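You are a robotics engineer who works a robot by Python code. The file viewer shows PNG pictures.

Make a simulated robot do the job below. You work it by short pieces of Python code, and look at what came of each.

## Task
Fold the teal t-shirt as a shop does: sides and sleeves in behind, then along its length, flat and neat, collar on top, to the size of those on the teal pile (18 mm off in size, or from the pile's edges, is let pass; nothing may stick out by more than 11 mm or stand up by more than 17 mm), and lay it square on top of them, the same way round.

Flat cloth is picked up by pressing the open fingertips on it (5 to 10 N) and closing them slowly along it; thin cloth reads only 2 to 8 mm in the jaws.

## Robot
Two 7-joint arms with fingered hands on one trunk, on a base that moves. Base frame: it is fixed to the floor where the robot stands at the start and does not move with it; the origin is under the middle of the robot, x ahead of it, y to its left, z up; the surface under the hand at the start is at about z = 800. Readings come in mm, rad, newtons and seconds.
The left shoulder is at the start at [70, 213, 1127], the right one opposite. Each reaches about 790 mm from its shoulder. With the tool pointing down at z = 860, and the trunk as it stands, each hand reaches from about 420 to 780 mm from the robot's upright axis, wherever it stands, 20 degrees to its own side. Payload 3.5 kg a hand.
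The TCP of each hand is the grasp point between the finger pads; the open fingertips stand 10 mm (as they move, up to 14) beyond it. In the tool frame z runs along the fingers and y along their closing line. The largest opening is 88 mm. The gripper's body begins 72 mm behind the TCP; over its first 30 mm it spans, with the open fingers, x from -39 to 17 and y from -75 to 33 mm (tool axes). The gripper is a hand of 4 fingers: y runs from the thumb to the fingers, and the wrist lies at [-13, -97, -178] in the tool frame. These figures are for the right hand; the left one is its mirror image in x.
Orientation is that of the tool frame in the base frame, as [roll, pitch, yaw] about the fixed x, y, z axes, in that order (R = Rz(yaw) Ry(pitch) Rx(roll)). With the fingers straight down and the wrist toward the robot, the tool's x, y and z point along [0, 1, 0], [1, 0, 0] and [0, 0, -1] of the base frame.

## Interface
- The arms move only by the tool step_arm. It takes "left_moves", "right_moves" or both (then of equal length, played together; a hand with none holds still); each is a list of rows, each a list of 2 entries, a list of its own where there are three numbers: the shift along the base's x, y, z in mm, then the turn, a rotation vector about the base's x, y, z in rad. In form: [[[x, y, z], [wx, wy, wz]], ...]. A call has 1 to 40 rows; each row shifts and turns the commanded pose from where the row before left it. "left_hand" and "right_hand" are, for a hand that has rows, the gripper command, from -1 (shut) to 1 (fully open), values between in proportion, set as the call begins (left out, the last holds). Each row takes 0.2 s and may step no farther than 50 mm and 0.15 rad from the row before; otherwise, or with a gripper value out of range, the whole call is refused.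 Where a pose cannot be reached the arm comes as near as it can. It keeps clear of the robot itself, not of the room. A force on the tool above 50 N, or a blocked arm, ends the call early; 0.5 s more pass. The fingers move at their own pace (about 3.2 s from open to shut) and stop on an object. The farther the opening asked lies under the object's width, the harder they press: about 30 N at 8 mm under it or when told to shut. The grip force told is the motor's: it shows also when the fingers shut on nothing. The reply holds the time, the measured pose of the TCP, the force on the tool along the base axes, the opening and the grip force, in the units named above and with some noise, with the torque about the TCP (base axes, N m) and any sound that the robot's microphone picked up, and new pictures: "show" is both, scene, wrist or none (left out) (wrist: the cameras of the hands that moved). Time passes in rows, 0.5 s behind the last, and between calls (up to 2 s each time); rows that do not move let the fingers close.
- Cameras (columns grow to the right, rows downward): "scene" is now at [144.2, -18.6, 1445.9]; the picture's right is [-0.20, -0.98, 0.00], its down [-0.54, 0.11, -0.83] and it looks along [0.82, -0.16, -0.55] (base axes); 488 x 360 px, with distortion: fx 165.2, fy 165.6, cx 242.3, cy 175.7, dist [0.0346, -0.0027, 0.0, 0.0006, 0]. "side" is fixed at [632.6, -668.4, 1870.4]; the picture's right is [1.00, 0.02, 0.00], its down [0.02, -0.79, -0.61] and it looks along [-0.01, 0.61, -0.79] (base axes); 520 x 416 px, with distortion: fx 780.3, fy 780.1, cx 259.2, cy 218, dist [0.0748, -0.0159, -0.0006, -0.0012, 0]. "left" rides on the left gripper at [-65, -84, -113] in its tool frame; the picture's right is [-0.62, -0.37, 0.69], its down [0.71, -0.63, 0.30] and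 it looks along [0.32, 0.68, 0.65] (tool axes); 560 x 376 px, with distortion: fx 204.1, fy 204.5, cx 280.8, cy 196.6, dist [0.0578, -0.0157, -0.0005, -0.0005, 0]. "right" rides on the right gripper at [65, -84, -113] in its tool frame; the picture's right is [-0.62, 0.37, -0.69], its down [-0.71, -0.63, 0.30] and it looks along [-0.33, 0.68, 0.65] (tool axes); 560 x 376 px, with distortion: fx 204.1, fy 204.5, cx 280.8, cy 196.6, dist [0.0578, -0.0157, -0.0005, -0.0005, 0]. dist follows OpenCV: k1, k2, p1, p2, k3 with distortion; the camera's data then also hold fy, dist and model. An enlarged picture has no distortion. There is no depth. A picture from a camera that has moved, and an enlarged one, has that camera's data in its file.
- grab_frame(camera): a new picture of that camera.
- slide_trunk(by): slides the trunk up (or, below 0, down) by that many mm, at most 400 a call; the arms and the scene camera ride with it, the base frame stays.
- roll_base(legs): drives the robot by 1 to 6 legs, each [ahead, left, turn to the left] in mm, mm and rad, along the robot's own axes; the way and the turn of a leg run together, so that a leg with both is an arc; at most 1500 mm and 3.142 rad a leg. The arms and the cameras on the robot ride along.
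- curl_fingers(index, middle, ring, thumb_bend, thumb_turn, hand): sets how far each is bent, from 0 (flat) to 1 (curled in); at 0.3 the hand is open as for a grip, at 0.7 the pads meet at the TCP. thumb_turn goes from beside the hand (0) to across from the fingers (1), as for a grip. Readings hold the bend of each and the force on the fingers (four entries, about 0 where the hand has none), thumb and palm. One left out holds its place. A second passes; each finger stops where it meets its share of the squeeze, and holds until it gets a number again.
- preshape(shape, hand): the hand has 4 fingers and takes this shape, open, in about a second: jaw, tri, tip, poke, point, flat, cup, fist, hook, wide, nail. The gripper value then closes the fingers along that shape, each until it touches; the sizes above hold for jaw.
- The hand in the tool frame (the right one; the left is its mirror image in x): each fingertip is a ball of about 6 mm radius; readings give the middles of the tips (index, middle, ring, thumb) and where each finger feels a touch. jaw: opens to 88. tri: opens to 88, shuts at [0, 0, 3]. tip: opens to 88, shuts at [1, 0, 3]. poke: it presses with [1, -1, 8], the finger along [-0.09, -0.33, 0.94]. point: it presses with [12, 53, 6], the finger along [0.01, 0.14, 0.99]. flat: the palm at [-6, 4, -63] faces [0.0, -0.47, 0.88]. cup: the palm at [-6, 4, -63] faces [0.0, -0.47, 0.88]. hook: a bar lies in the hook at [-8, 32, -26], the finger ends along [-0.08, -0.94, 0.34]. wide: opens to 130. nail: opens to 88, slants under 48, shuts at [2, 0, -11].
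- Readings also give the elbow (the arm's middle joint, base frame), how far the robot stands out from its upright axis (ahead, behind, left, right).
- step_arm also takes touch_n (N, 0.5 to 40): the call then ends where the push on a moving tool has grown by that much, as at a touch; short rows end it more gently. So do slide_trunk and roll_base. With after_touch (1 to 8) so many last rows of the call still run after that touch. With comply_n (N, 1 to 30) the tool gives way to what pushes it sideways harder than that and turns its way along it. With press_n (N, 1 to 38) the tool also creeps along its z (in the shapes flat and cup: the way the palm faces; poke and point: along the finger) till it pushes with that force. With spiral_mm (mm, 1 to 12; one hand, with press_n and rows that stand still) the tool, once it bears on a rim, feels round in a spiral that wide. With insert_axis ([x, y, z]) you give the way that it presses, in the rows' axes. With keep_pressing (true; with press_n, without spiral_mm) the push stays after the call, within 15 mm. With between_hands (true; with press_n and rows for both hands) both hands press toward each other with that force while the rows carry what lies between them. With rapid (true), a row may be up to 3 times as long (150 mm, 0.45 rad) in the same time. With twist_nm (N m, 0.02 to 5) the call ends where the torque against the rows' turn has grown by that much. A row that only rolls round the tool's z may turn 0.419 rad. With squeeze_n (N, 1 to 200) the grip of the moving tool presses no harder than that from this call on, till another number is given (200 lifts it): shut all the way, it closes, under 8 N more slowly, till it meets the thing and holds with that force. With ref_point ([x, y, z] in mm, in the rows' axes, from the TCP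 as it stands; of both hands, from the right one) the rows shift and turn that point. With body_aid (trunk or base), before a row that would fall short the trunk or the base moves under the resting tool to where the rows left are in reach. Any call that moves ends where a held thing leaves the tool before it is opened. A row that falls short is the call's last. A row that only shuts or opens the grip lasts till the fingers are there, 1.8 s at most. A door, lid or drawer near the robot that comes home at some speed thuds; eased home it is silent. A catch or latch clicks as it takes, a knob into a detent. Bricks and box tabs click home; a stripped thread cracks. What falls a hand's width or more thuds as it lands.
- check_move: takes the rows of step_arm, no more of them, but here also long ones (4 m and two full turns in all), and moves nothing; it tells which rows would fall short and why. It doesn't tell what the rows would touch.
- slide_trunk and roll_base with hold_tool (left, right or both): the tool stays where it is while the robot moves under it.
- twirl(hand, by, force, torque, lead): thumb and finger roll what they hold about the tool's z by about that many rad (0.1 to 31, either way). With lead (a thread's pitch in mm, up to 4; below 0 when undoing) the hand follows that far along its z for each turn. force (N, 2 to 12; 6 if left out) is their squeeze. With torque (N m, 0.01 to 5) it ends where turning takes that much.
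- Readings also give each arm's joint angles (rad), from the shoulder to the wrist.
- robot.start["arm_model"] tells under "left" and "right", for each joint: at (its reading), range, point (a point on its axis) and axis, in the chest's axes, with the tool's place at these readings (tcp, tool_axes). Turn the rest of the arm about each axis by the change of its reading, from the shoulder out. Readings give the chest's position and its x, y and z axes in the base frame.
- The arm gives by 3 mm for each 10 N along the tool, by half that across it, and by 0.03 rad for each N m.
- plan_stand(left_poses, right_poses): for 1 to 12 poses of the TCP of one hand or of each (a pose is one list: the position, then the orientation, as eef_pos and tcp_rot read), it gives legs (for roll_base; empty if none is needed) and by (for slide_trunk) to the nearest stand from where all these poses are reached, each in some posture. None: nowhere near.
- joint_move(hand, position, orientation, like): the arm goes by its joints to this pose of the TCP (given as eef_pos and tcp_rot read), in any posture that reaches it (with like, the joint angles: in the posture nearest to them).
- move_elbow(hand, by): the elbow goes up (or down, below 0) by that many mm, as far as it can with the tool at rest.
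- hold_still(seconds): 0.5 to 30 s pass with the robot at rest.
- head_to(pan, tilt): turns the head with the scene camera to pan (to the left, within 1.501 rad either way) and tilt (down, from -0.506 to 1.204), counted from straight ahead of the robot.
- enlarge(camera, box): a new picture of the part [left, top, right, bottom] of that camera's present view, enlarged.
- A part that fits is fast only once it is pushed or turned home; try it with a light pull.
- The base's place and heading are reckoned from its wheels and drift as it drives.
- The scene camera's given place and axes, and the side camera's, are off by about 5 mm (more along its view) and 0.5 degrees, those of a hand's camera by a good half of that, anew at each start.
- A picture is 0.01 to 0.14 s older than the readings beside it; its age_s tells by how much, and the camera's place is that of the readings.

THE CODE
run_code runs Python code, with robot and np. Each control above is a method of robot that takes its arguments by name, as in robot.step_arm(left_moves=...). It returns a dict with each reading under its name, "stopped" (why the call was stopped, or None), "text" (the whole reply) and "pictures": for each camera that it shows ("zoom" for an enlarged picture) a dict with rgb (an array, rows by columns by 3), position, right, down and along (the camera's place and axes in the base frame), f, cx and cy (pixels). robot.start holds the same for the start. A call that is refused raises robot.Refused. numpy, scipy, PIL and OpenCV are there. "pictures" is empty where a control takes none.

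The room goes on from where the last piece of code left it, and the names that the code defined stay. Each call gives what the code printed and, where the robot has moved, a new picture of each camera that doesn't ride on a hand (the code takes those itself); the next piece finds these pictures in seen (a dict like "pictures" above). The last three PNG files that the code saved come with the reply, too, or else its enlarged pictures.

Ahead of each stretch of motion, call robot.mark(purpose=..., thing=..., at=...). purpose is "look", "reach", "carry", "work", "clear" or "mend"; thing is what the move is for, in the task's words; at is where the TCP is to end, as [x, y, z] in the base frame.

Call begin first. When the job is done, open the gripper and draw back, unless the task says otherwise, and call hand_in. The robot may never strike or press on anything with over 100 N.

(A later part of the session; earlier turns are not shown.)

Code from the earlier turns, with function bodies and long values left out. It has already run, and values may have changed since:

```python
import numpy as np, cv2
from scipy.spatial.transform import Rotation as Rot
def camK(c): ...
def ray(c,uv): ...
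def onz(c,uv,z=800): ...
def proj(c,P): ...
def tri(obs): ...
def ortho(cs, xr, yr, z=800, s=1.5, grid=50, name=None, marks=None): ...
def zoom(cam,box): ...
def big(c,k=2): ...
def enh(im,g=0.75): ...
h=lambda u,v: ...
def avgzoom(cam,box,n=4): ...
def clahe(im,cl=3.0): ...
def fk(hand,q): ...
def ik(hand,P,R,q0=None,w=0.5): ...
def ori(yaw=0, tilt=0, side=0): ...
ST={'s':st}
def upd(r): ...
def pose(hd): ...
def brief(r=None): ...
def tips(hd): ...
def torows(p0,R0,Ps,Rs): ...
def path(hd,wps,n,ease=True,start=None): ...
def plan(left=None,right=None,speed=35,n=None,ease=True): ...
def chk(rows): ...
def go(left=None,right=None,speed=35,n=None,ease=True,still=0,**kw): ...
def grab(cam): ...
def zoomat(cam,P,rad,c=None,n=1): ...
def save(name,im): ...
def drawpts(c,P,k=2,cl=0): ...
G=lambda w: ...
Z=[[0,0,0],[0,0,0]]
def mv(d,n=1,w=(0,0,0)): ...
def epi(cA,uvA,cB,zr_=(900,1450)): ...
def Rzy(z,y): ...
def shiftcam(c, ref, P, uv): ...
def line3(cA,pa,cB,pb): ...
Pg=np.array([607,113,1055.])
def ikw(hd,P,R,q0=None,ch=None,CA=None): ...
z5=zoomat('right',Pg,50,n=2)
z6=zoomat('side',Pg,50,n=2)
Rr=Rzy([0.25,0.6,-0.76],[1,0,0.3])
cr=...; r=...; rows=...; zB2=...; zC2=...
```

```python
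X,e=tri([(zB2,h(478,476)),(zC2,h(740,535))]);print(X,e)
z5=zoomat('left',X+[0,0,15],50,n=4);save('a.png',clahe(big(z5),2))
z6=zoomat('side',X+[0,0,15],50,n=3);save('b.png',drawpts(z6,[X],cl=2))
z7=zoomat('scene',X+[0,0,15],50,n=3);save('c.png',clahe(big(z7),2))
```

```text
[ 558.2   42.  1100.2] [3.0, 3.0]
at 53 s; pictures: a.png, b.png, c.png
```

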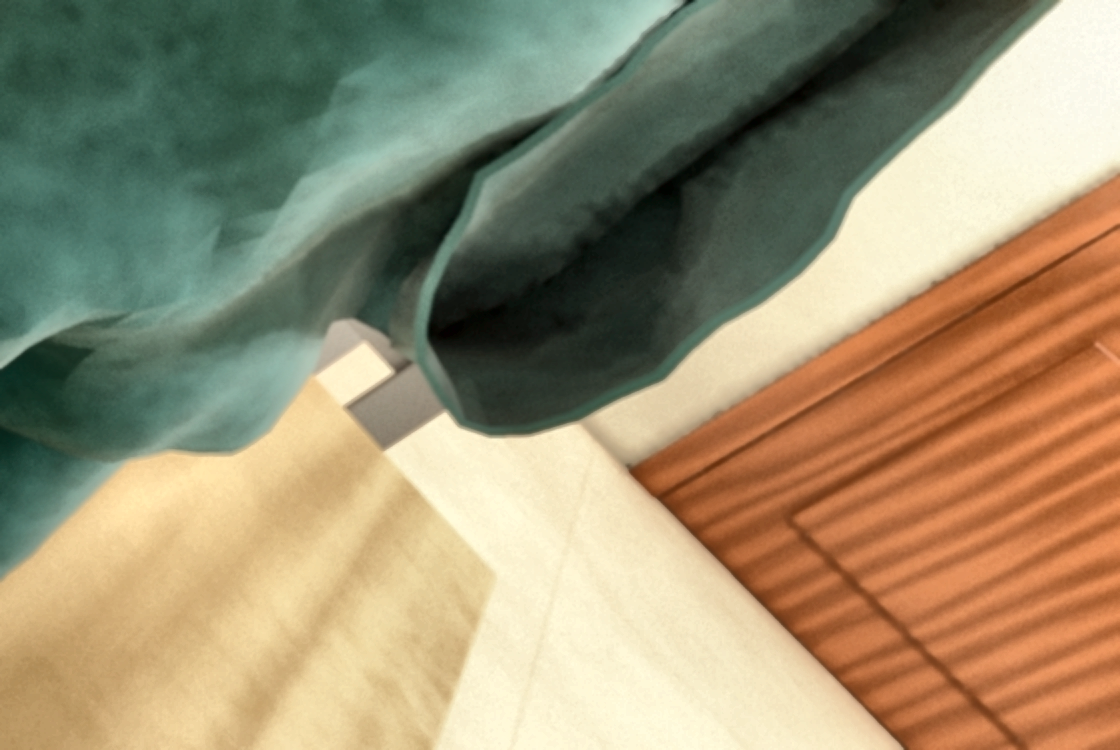

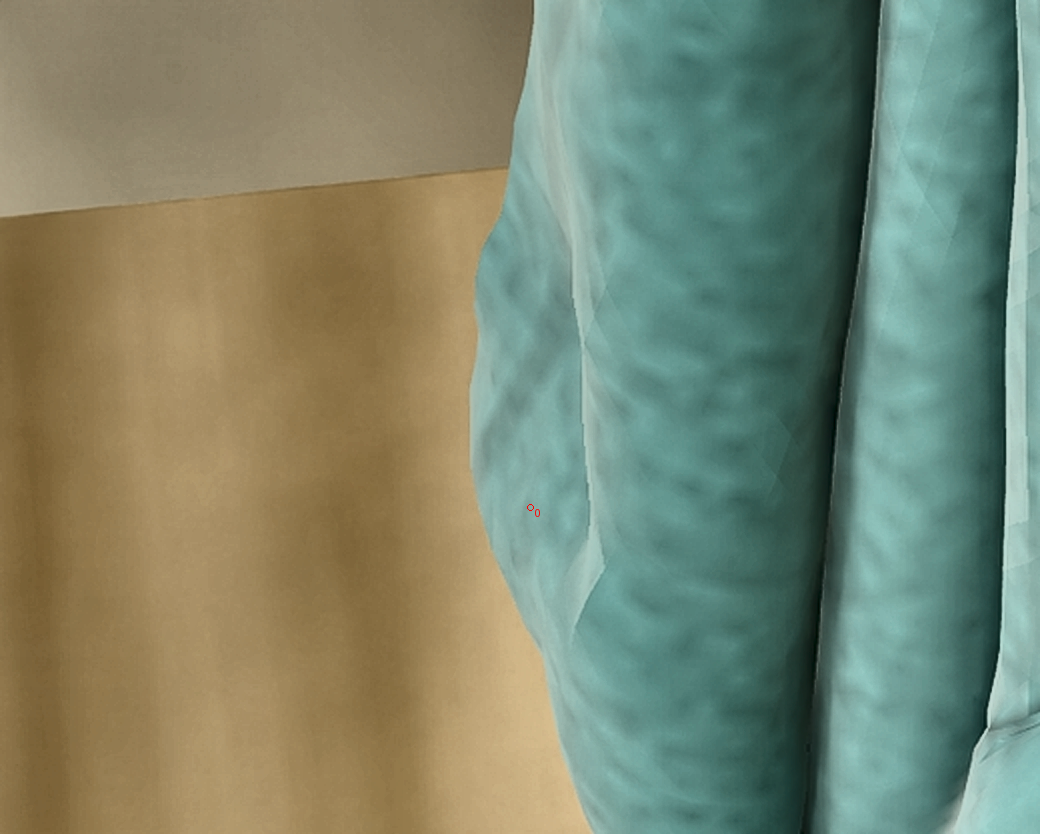

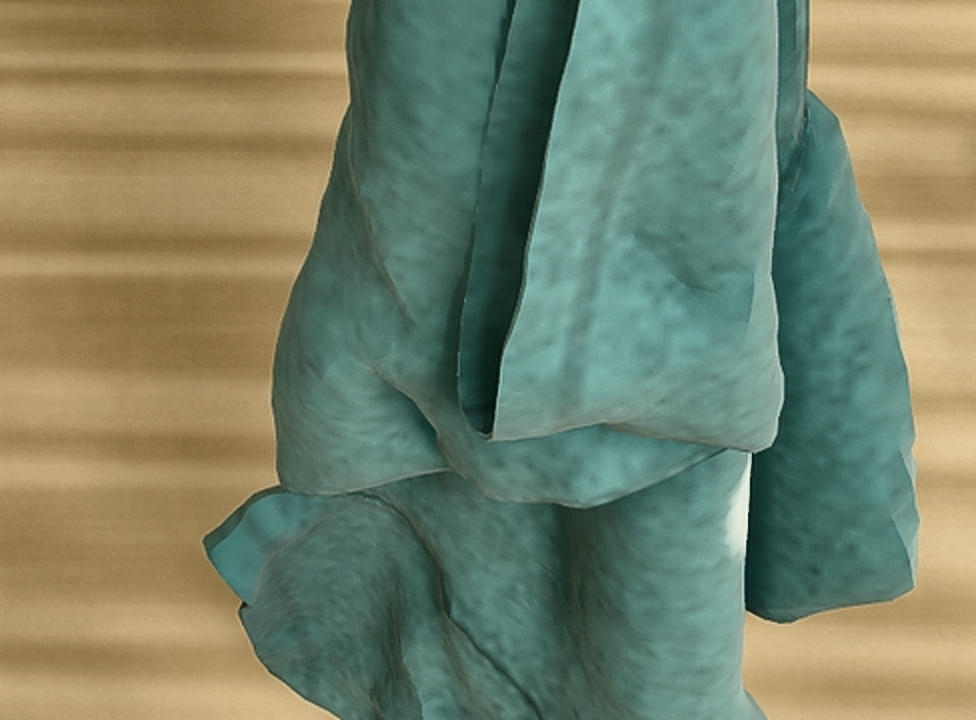

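```python
Rg=Rzy([0.3,-0.82,0.45],[1,0.3,0]);Pg=np.array([563,29,1116.])
rows=plan(left=[(Pg-130*Rg[:,2]+[10,30,20],Rg),(Pg-50*Rg[:,2],Rg)],speed=22);cr=chk(rows)
print(ikw('left',Pg,Rg))
if 'every row' in cr['text']:
    r=upd(robot.step_arm(**rows,left_hand=G(34)));brief();print(r['left_elbow'])
    z8=zoomat('left',Pg,50,n=3);save('a.png',drawpts(z8,[X,Pg],cl=2))
    z9=zoomat('scene',Pg,50,n=3);save('b.png',drawpts(z9,np.vstack([tips('left'),X,Pg]),cl=2))
```

```text
every row is in reach
left fingertips at the last pose, as now bent (base frame): [[578.0, 79.0, 1099.0], [580.0, 74.0, 1085.0], [581.0, 70.0, 1072.0], [519.0, 56.0, 1095.0]]
(array([ 1.17,  0.55,  1.25,  2.35, -1.23,  0.51, -0.84]), np.float64(0.0), array([[ 396.,  395., 1014.],
       [ 419.,  140., 1026.]]))
STOPPED: stopped in row 3 (left hand): the arm was blocked; the commanded pose is now the measured one
left [ 606.4  225.9 1106. ] z [ 0.03 -1.   -0.05] y [1.   0.03 0.01] F [1.4, -2.5, 0.7] w 34.1 gf 2.9 ff [0.0, 0.0, 0.0, 0.1, 0.0, 0.0] q [2.037, 1.272, 0.894, 1.983, -0.241, -0.398, -0.016]
right [ 616.8   16.2 1420.8] z [ 0.25  0.61 -0.75] y [ 0.95 -0.01  0.31] F [-0.7, 0.1, -0.6] w 0.0 gf 30.0 ff [0.0, 0.0, 0.1, 0.0, 0.0, 0.1] q [2.82, 0.456, 1.428, 1.353, 1.234, -0.346, -0.089]
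t 54.2 base [149.2, 4.5, 0.169] chest [148.3, 0.9, 1126.4]
[236.7, 514.1, 1159.1]
at 56 s; pictures: scene, side, a.png, b.png
```

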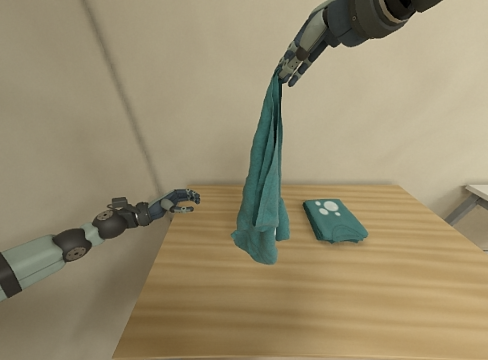

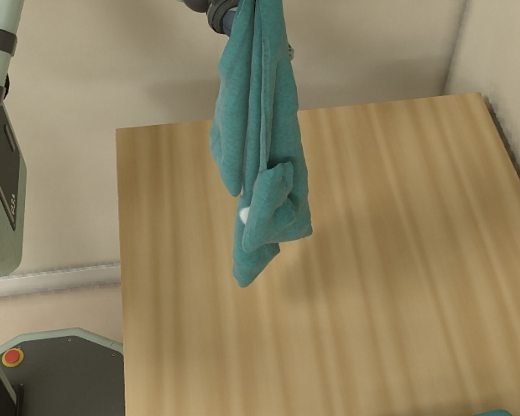

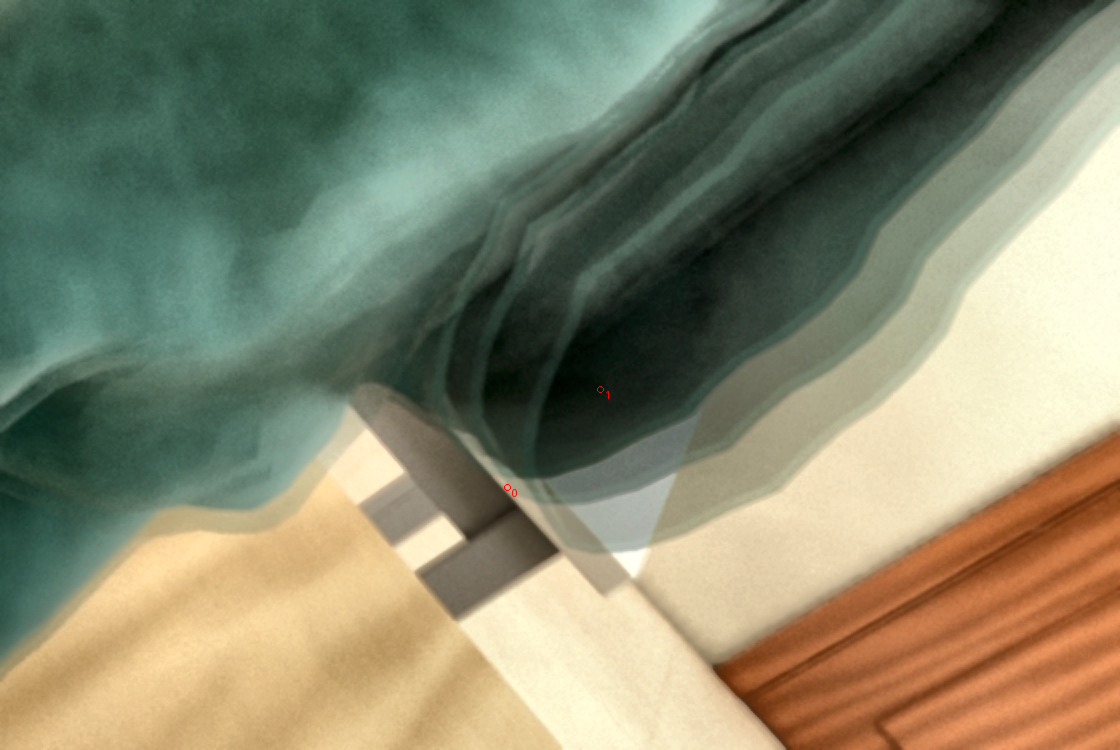

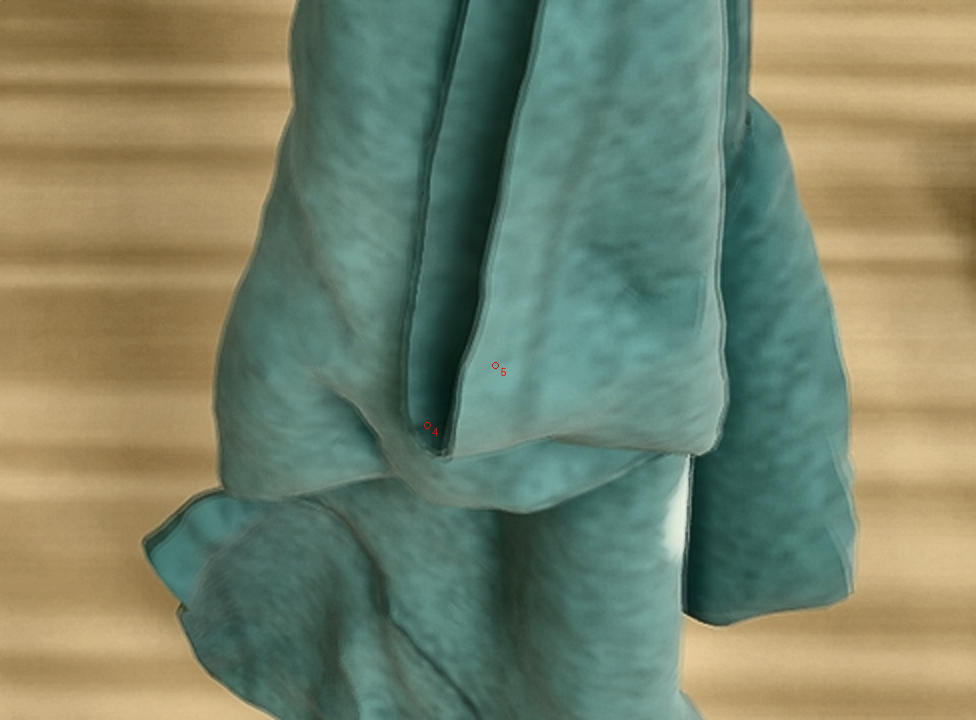

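```python
robot.mark(purpose='mend',thing='room for the left elbow',at=[620,142,1106])
r=upd(robot.roll_base(legs=[[0,-85,0]]));brief();print(r['left_elbow'])
r=upd(robot.hold_still(seconds=1.5))
TH=np.radians(9.1);EU=np.array([np.cos(TH),np.sin(TH),0]);EV=np.array([np.sin(TH),-np.cos(TH),0]);C0=np.array([332,370,0.])
def toT(P): P=np.array(P,float);return np.stack([(P-C0)@EU,(P-C0)@EV,P[...,2]],-1)
def frT(u,v,z): return C0+u*EU+v*EV+np.array([0,0,z])
print('elbow in table frame',toT(r['left_elbow']),'base',toT([*r['robot x, y, heading'][:2],0]))
X=X+np.array(r['right_eef_pos'])-[619,20.2,1419.6];print(X)
z5=zoomat('left',X+[0,0,15],50,n=1);save('a.png',drawpts(z5,[X],cl=2))
z7=zoomat('scene',X+[0,60,15],110,n=1);save('c.png',drawpts(z7,np.vstack([tips('left'),X]),cl=2))
```

```text
left [ 623.   143.3 1105. ] z [ 0.02 -1.   -0.05] y [1.   0.02 0.01] F [1.0, -2.1, 0.2] w 35.9 gf 0.1 ff [0.1, 0.0, 0.1, 0.0, 0.0, 0.0] q [2.037, 1.269, 0.892, 1.981, -0.244, -0.398, -0.014]
right [ 633.8  -65.4 1419.9] z [ 0.25  0.6  -0.76] y [ 0.95 -0.01  0.31] F [-0.7, 0.2, -0.6] w 0.0 gf 29.3 ff [0.1, 0.1, 0.0, 0.1, 0.1, 0.0] q [2.819, 0.459, 1.426, 1.354, 1.232, -0.344, -0.089]
t 58.3 base [164.1, -84.8, 0.165] chest [164.3, -80.3, 1126.5]
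[253.9, 428.9, 1159.9]
elbow in table frame [ -68.41746532  -71.72349991 1160.1       ] base [-237.78417691  422.30776125    0.        ]
[ 572.9  -42.2 1100.5]
at 61 s; hardest press of base, trunk or arm so far: 42 N; pictures: scene, side, a.png, c.png
```

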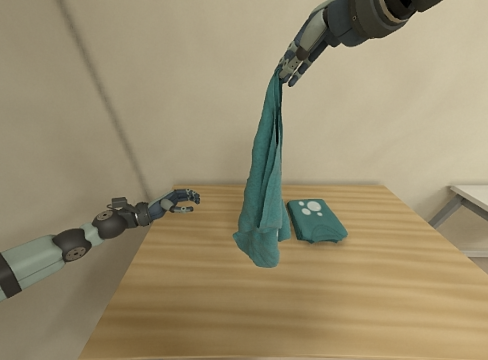

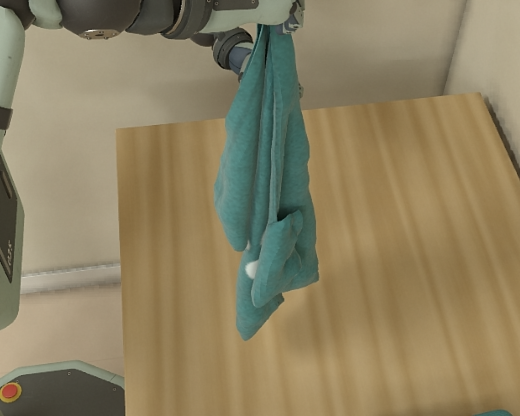

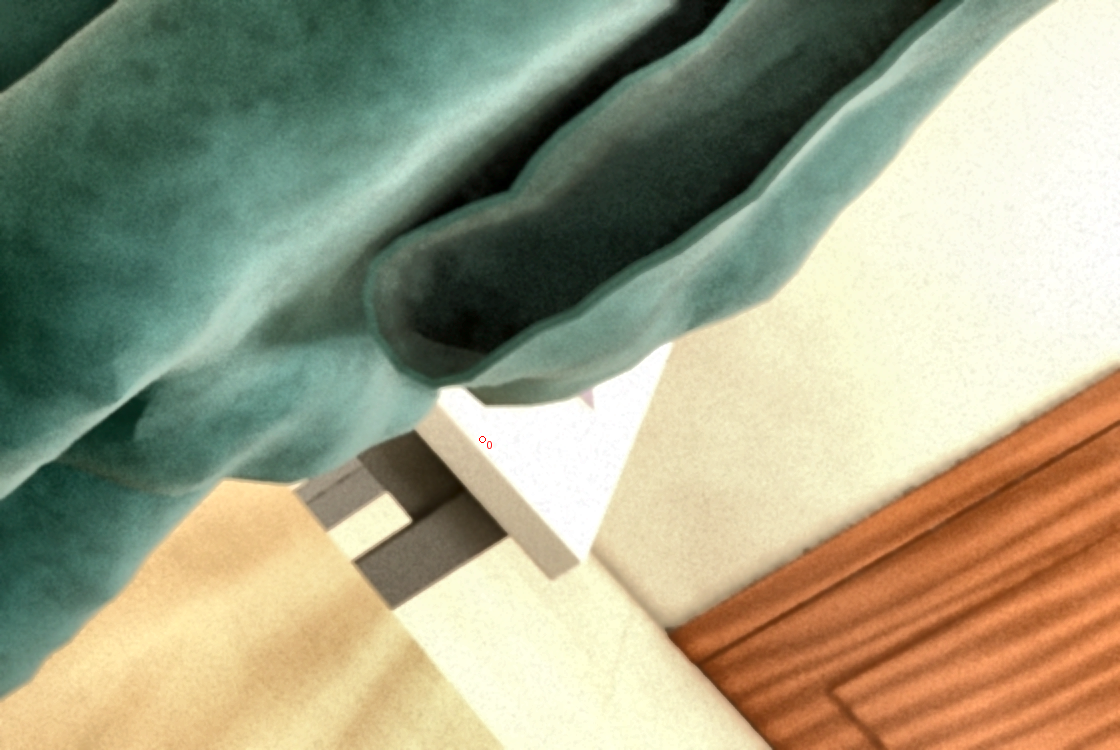

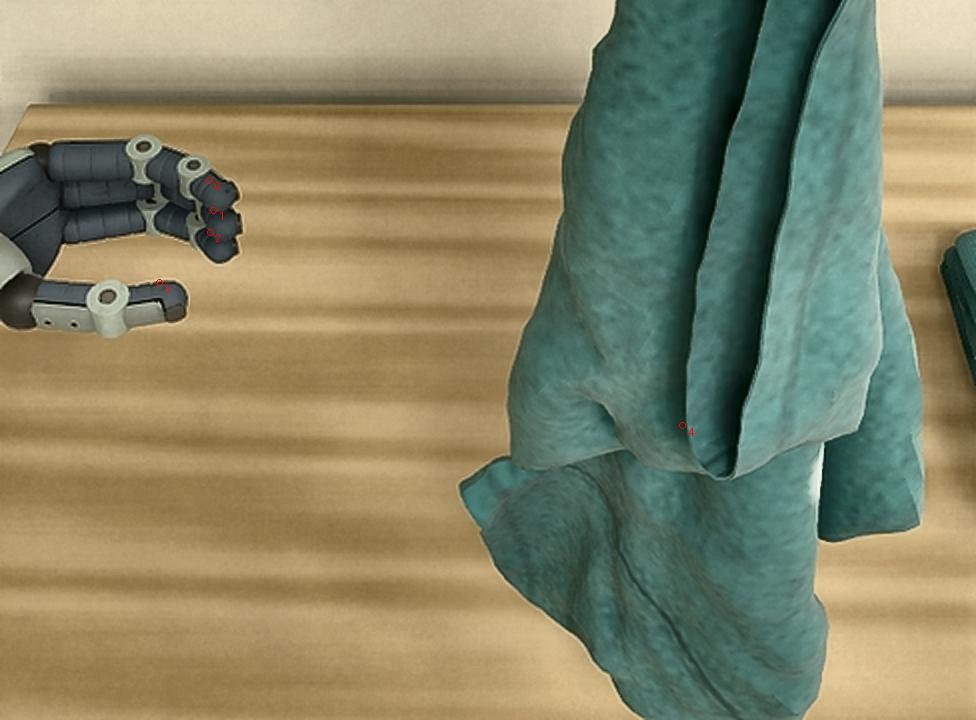

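```python
z7s,d=shiftcam(z7,z7,tips('left')[[0,2,3]],[h(221,193),h(221,248),h(172,297)]);print(d)
print(tri([(z7s,h(722,477)),(z5,h(400,362))]),tri([(z7s,h(737,470)),(z5,h(440,386))]),tri([(z7s,h(698,455)),(z5,h(372,270))]),tri([(z7s,h(690,360)),(z5,h(512,192))]))
print('seam far end',tri([(z7s,h(858,428)),(z5,h(580,395))]))
a=zoomat('left',X+[0,0,15],50,n=1);b=zoomat('scene',X+[0,0,15],50,n=1)
save('a.png',clahe(big(a),2));save('b.png',clahe(big(b),2))
```

```text
[2.09221359 4.49371016 4.457639  ]
(array([ 580. ,  -51.5, 1090.9]), [9.2, 9.2]) (array([ 577.7,  -55.9, 1093.7]), [6.3, 6.3]) (array([ 587. ,  -42.8, 1096.9]), [12.8, 12.8]) (array([ 590. ,  -37.8, 1125.3]), [4.7, 4.7])
seam far end (array([ 578.5,  -91.1, 1106.7]), [2.5, 2.5])
at 64 s; hardest press of base, trunk or arm so far: 42 N; pictures: a.png, b.png
```

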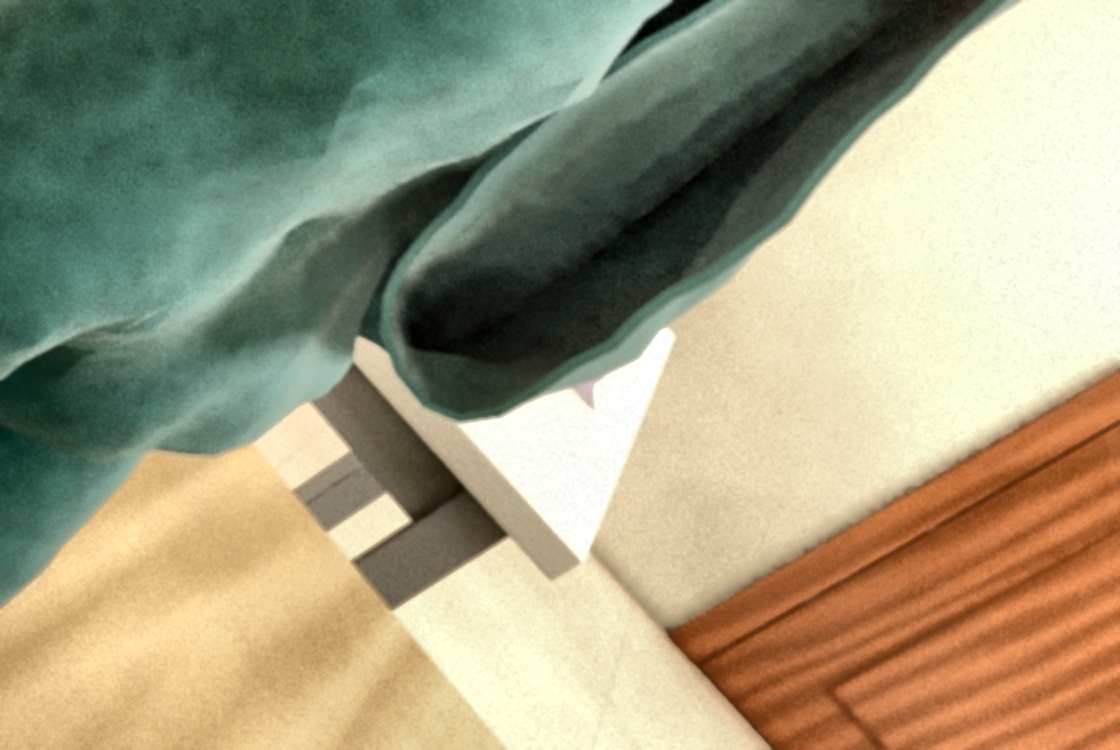

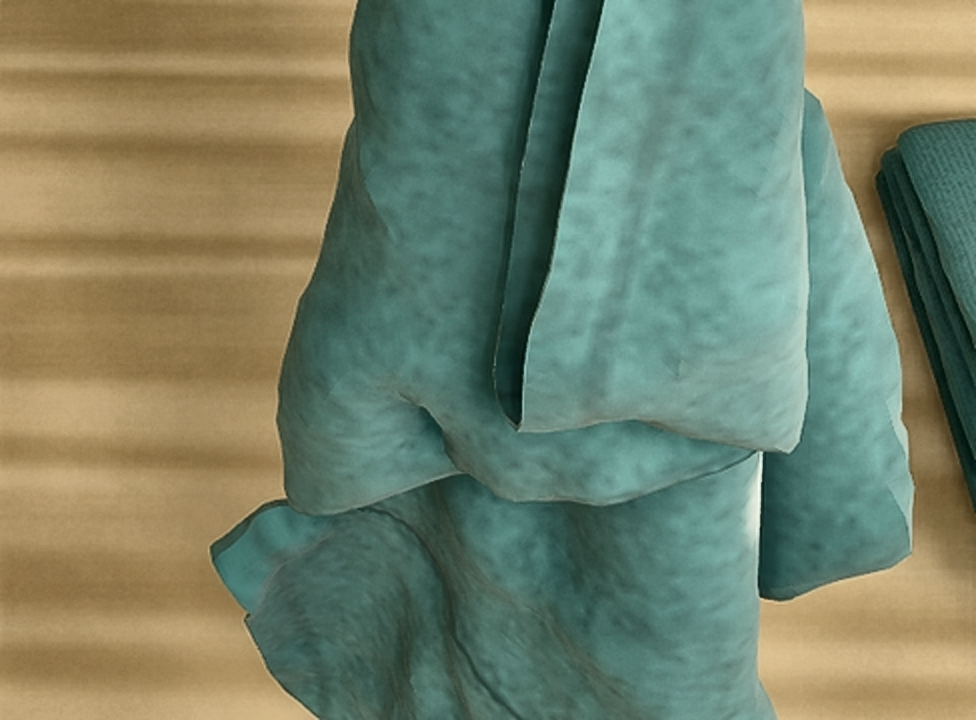

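```python
bs=dict(b);bs['position']=b['position']+d
Xc=tri([(bs,h(519,430)),(a,h(445,415))]);print(Xc,tri([(bs,h(497,385)),(a,h(382,310))]))
def clearance(rows):
    for k,v in rows.items():
        hd=k[:-6];P,R=pose(hd);q=ST['s'][hd+'_joint angles'];mv_=1e9;mz=1e9
        for i,(dp,dw) in enumerate(v):
            P=P+dp;R=Rot.from_rotvec(dw).as_matrix()@R
            if i%2==0 or i==len(v)-1:
                q,e,pts=ikw(hd,P,R,q);t=toT(pts);mv_=min(mv_,t[:,1].min());mz=min(mz,t[:,2].min())
        print(hd,'min elbow/wrist v',round(mv_),'(wall touch at -157)','min z',round(mz),'end q',q,'err',e)
Rg=Rzy([0.35,-0.82,0.42],[1,0.35,0]);Pg=Xc[0]+[5,-11,15]
rows=plan(left=[(Pg-130*Rg[:,2]+[15,20,25],Rg),(Pg-45*Rg[:,2],Rg)],speed=22);cr=chk(rows);clearance(rows)
if 'every row' in cr['text']:
    robot.mark(purpose='reach',thing='teal t-shirt (left hem corner)',at=list(map(float,Pg)))
    r=upd(robot.step_arm(**rows,left_hand=G(34)));brief();print(toT(r['left_elbow']))
    z8=zoomat('left',Pg,50,n=1);save('a.png',drawpts(z8,[Xc[0],Pg],cl=2))
    z9=zoomat('scene',Pg,50,n=1);save('b.png',drawpts(z9,np.vstack([tips('left'),Xc[0],Pg]),cl=2))
```

```text
(array([ 577.6,  -43.7, 1098.2]), [0.2, 0.2]) (array([ 589.4,  -37.9, 1101.2]), [2.7, 2.7])
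every row is in reach
left fingertips at the last pose, as now bent (base frame): [[589.0, -10.0, 1099.0], [591.0, -15.0, 1087.0], [593.0, -18.0, 1073.0], [546.0, -29.0, 1096.0]]
left min elbow/wrist v -83 (wall touch at -157) min z 1000 end q [ 1.28  0.62  0.99  2.43 -1.43  0.44 -0.89] err 0.0
left [ 567.4  -18.2 1093.6] z [ 0.36 -0.83  0.42] y [ 0.92  0.38 -0.03] F [1.5, -3.1, 2.3] w 35.9 gf 0.1 ff [0.0, 0.0, 0.0, 0.0, 0.0, 0.1] q [1.075, 0.698, 1.241, 2.443, -1.22, 0.424, -0.916]
right [ 634.   -65.5 1419.9] z [ 0.25  0.6  -0.76] y [ 0.95 -0.01  0.31] F [-0.5, -0.1, -0.3] w 0.0 gf 29.6 ff [0.0, 0.0, 0.0, 0.0, 0.0, 0.0] q [2.819, 0.459, 1.426, 1.356, 1.232, -0.344, -0.089]
t 68.3 base [164.0, -84.6, 0.165] chest [164.3, -80.6, 1126.9]
[  37.042954     34.29022541 1003.        ]
at 69 s; hardest press of base, trunk or arm so far: 42 N; pictures: scene, side, a.png, b.png
```

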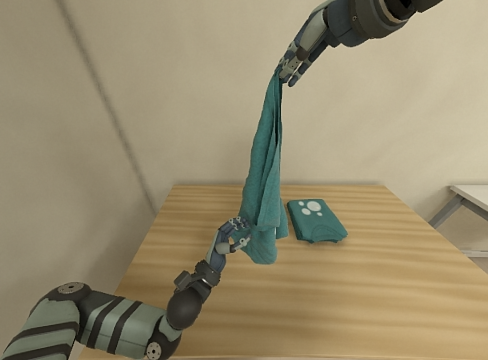

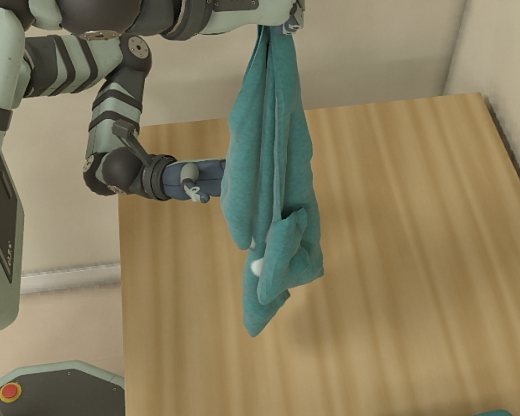

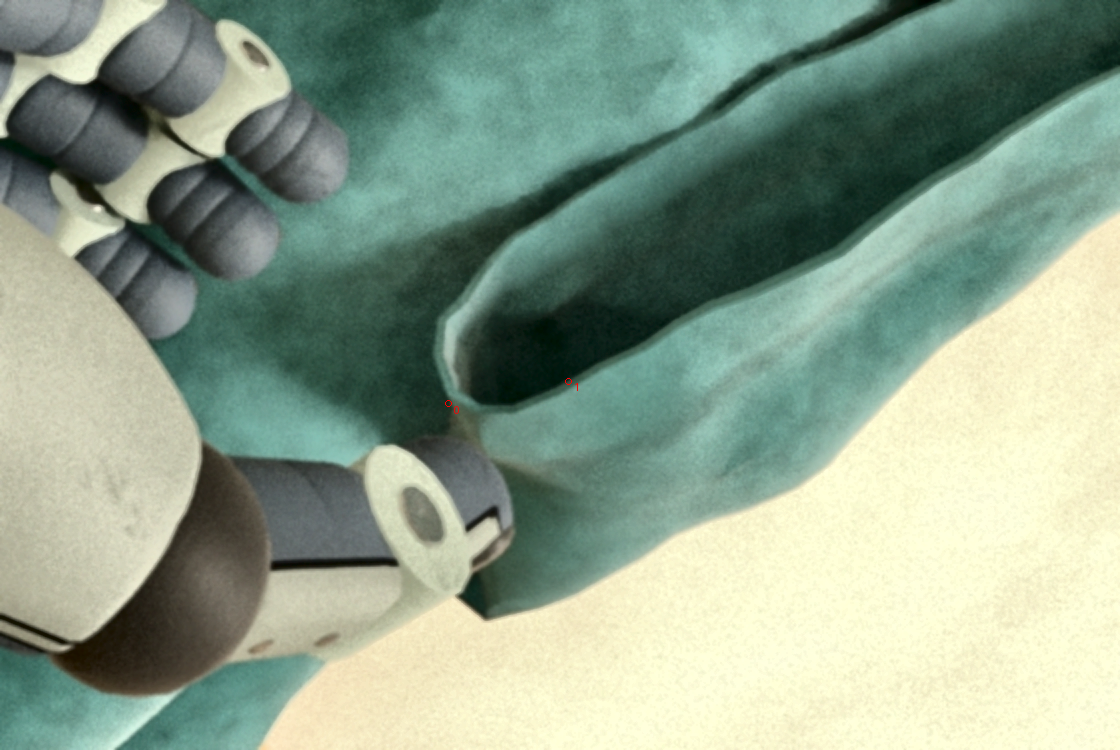

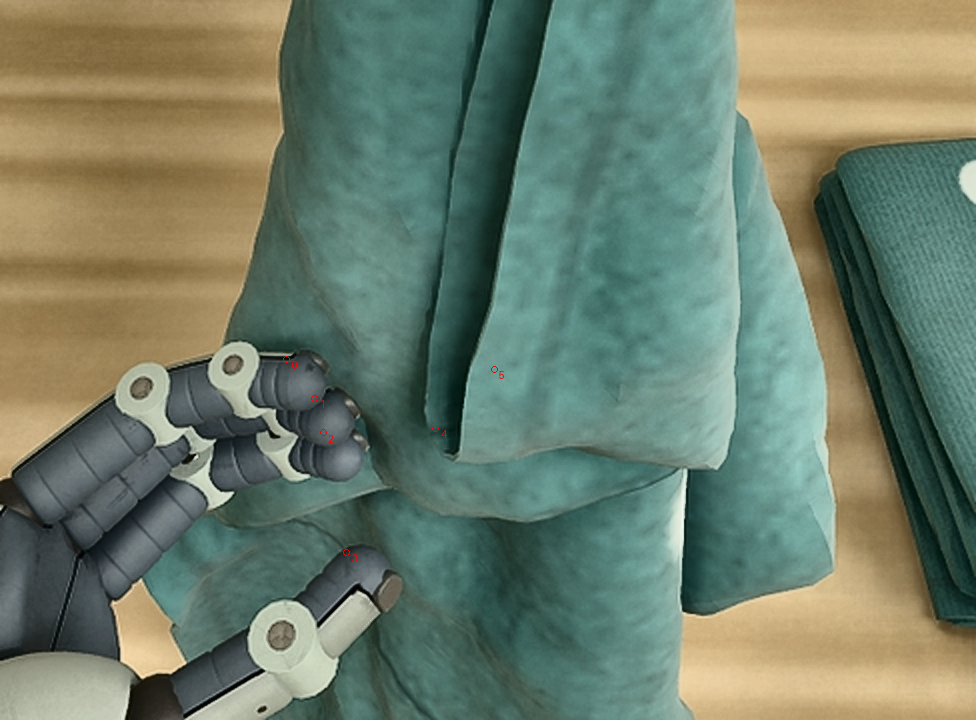

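```python
z9s,d=shiftcam(z9,z9,tips('left')[[0,1,3]],[h(298,383),h(329,418),h(360,574)]);print(d)
print(tri([(z9s,h(455,456)),(z8,h(478,408))]),tri([(z9s,h(426,410)),(z8,h(440,320))]),tri([(z9s,h(432,340)),(z8,h(512,238))]),tri([(z9s,h(722,467)),(z8,h(487,618))]))
Pg2=np.array([579,-55,1111.])
r=go(left=[(Pg2-14*Rg[:,2]+[1,0,-2],Rg),(Pg2,Rg)],speed=10,left_hand=G(31),still=2);brief()
z8=zoomat('left',Pg2,45,n=1);save('a.png',clahe(big(z8),2))
z9=zoomat('scene',Pg2,50,n=1);save('b.png',clahe(big(z9),2))
```

```text
[3.05320314 3.26356232 2.665077  ]
(array([ 574.6,  -44.7, 1101. ]), [0.5, 0.5]) (array([ 584.5,  -37.5, 1102.3]), [0.6, 0.6]) (array([ 591.8,  -37.3, 1116.1]), [0.7, 0.7]) (array([ 595.9, -101.7, 1083.3]), [1.2, 1.2])
left [ 579.2  -54.8 1112. ] z [ 0.36 -0.83  0.43] y [ 0.92  0.38 -0.03] F [1.8, -3.1, 2.1] w 31.7 gf 0.0 ff [0.0, 0.0, 0.0, 0.0, 0.1, 0.1] q [1.094, 0.531, 1.307, 2.384, -1.25, 0.546, -0.974]
right [ 633.9  -65.4 1419.9] z [ 0.25  0.6  -0.76] y [ 0.95 -0.01  0.31] F [-0.3, 0.0, -0.3] w 0.0 gf 29.9 ff [0.1, 0.0, 0.0, 0.0, 0.1, 0.0] q [2.819, 0.459, 1.428, 1.356, 1.232, -0.344, -0.089]
t 70.1 base [164.0, -84.6, 0.165] chest [164.3, -80.5, 1126.9]
at 71 s; hardest press of base, trunk or arm so far: 42 N; pictures: scene, side, a.png, b.png
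```

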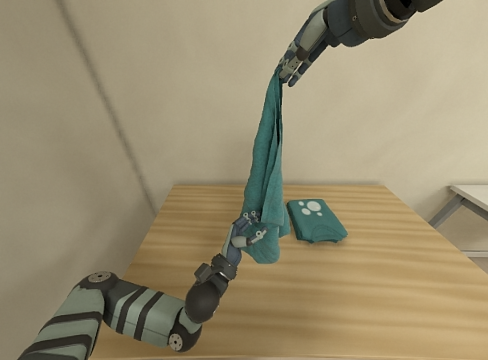

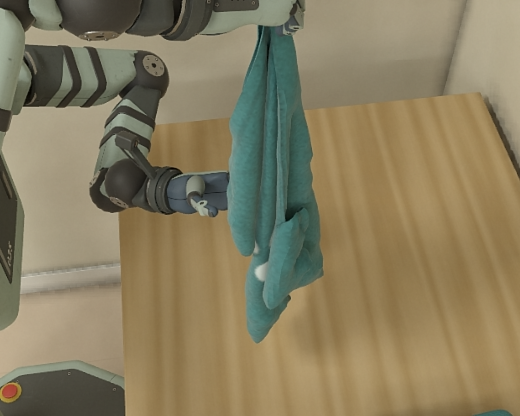

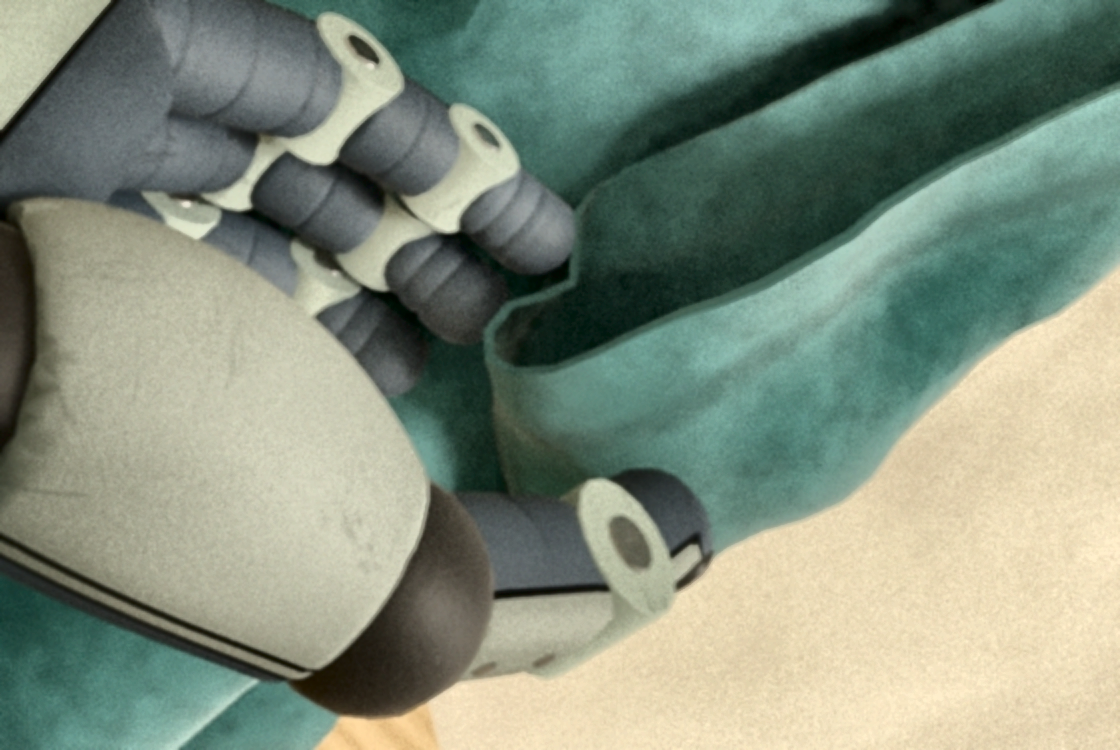

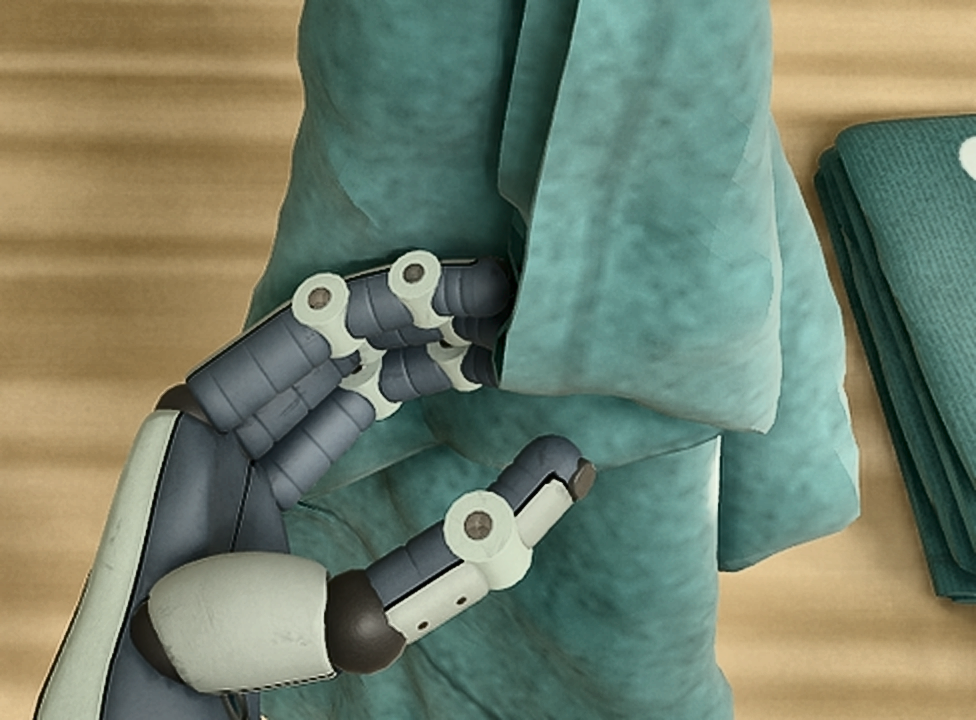

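```python
z9s,d=shiftcam(z9,z9,tips('left')[[0,3]],[h(487,288),h(551,464)]);print(d)
pL,RL=pose('left')
for a_,b_ in (((500,388),(505,366)),((501,192),(600,185)),((768,430),(530,560))):
    Xc=tri([(z9s,h(*a_)),(z8,h(*b_))]);print(Xc,((Xc[0]-pL)@RL).round(1))
r=go(left=[(pL+RL@[0,9,1],Rg),(pL+RL@[-2,11,17],Rg)],speed=7,still=2);brief()
z8=zoomat('left',pose('left')[0],45,n=1);save('a.png',clahe(big(z8),2))
z9=zoomat('scene',pose('left')[0],50,n=1);save('b.png',clahe(big(z9),2))
```

```text
[3.27821128 3.66939166 2.71348483]
(array([ 584.8,  -53. , 1104.8]), [0.3, 0.3]) [ 6.5  6.1 -2.6]
(array([ 616.2,  -51.5, 1127.9]), [2.6, 2.6]) [-10.6  35.   17.3]
(array([ 606. , -108.1, 1084.6]), [6.7, 6.7]) [50.2  5.3 42. ]
left [ 595.2  -64.1 1120.7] z [ 0.35 -0.83  0.43] y [ 0.92  0.38 -0.02] F [1.6, -3.0, 2.3] w 31.7 gf 0.2 ff [0.0, 0.0, 0.0, 0.1, 0.0, 0.0] q [1.145, 0.499, 1.328, 2.32, -1.213, 0.59, -0.902]
right [ 633.9  -65.5 1419.9] z [ 0.25  0.6  -0.76] y [ 0.95 -0.01  0.31] F [-0.4, 0.1, -0.4] w 0.0 gf 30.3 ff [0.1, 0.1, 0.0, 0.0, 0.1, 0.0] q [2.819, 0.459, 1.428, 1.356, 1.232, -0.344, -0.089]
t 72.3 base [164.0, -84.6, 0.165] chest [164.4, -80.5, 1126.9]
at 74 s; hardest press of base, trunk or arm so far: 42 N; pictures: scene, side, a.png, b.png
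```

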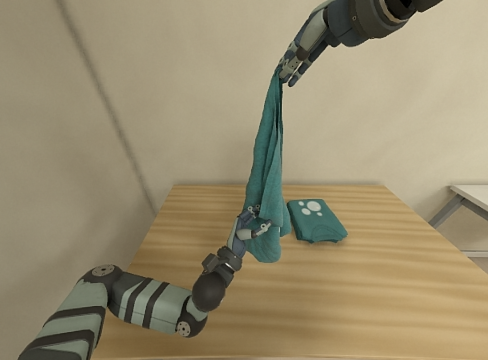

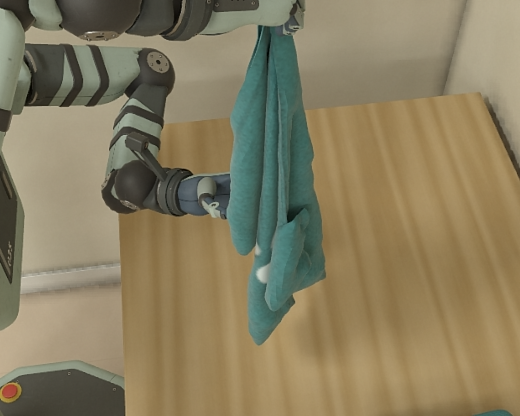

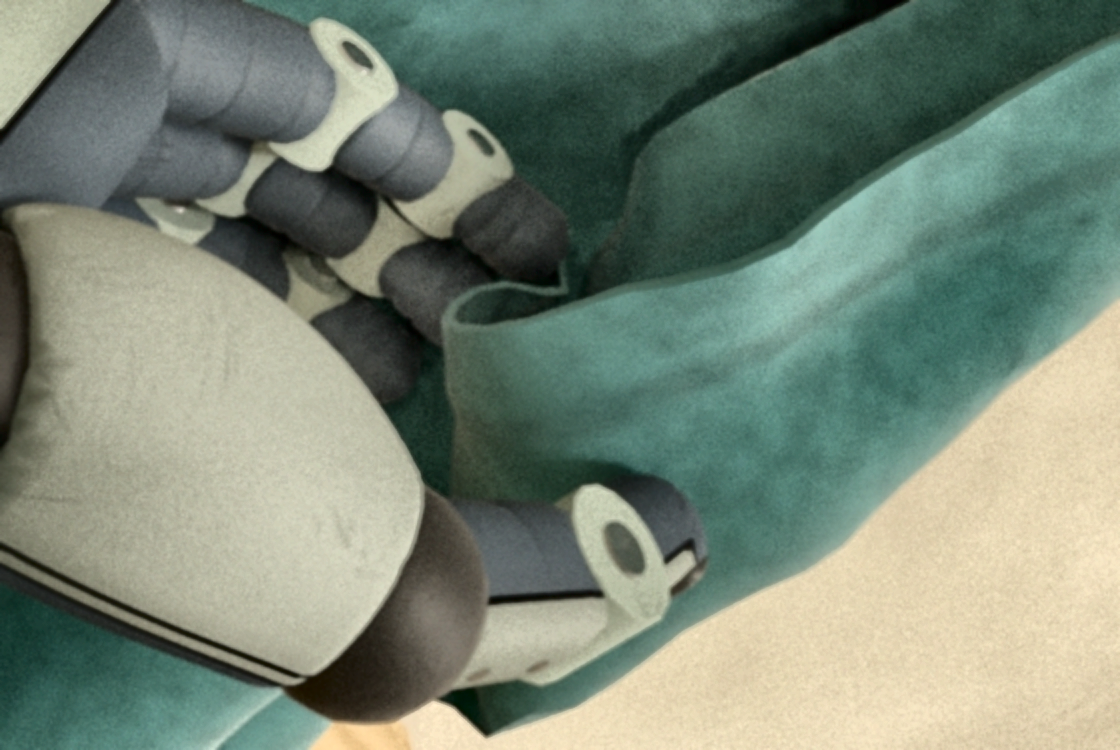

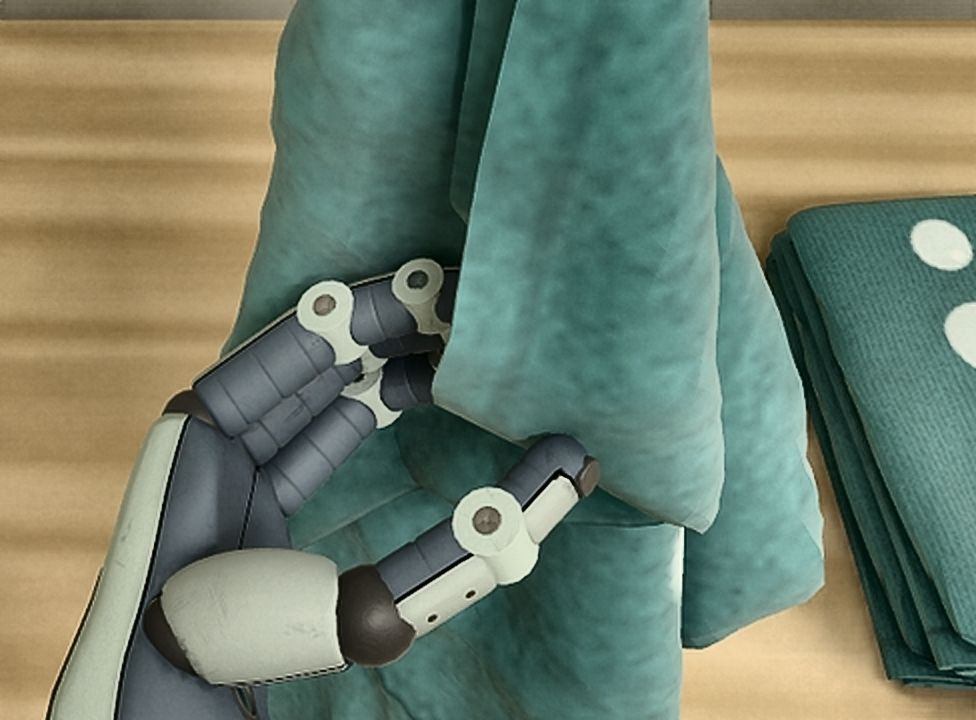

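```python
pL,RL=pose('left')
r=upd(robot.step_arm(left_moves=mv(RL@[0,-2,3],2)+[Z]*5,left_hand=-1));brief()
robot.mark(purpose='work',thing='teal t-shirt (spread the hem)',at=[650,180,1350])
rows=plan(left=[([590,20,1160],Rzy([0.3,-0.95,0.1],[1,0.3,0]))],speed=22);cr=chk(rows);clearance(rows)
r=upd(robot.step_arm(**rows));brief()
z8=zoomat('left',pose('left')[0],60,n=1);save('a.png',clahe(big(z8),2))
z9=zoomat('scene',[610,-40,1180],250,n=1);save('b.png',clahe(big(z9),2))
```

```text
left [ 594.1  -67.4 1121.9] z [ 0.35 -0.83  0.43] y [ 0.92  0.38 -0.02] F [1.8, -3.6, 2.1] w 0.0 gf 30.4 ff [0.0, 0.0, 0.1, 0.1, 0.1, 0.1] q [1.141, 0.483, 1.333, 2.32, -1.22, 0.597, -0.92]
right [ 634.   -65.6 1419.9] z [ 0.25  0.6  -0.76] y [ 0.95 -0.01  0.31] F [-0.4, 0.1, -0.4] w 0.0 gf 30.4 ff [0.0, 0.0, 0.1, 0.0, 0.0, 0.0] q [2.819, 0.459, 1.428, 1.356, 1.232, -0.344, -0.089]
t 75.8 base [164.0, -84.6, 0.165] chest [164.4, -80.6, 1126.9]
every row is in reach
left fingertips at the last pose, as now bent (base frame): [[593.0, 19.0, 1166.0], [593.0, 16.0, 1150.0], [590.0, 18.0, 1137.0], [586.0, 16.0, 1159.0]]
left min elbow/wrist v -49 (wall touch at -157) min z 1030 end q [ 1.79  1.11  1.28  2.46 -0.24  0.55 -0.  ] err 0.0
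left [ 589.7   20.7 1159.8] z [ 0.3  -0.95  0.1 ] y [ 0.95  0.3  -0.  ] F [1.8, -3.0, 1.7] w 0.0 gf 30.0 ff [0.1, 0.0, 0.1, 0.0, 0.0, 0.0] q [1.864, 1.108, 1.197, 2.477, -0.265, 0.56, 0.003]
right [ 634.5  -64.6 1419.6] z [ 0.25  0.6  -0.76] y [ 0.95 -0.01  0.31] F [-0.4, 0.1, -0.2] w 0.0 gf 29.7 ff [0.0, 0.1, 0.1, 0.0, 0.0, 0.0] q [2.817, 0.459, 1.426, 1.354, 1.232, -0.344, -0.089]
t 77.8 base [164.0, -84.7, 0.165] chest [164.3, -80.1, 1126.8]
at 79 s; hardest press of base, trunk or arm so far: 42 N; pictures: scene, side, a.png, b.png
```

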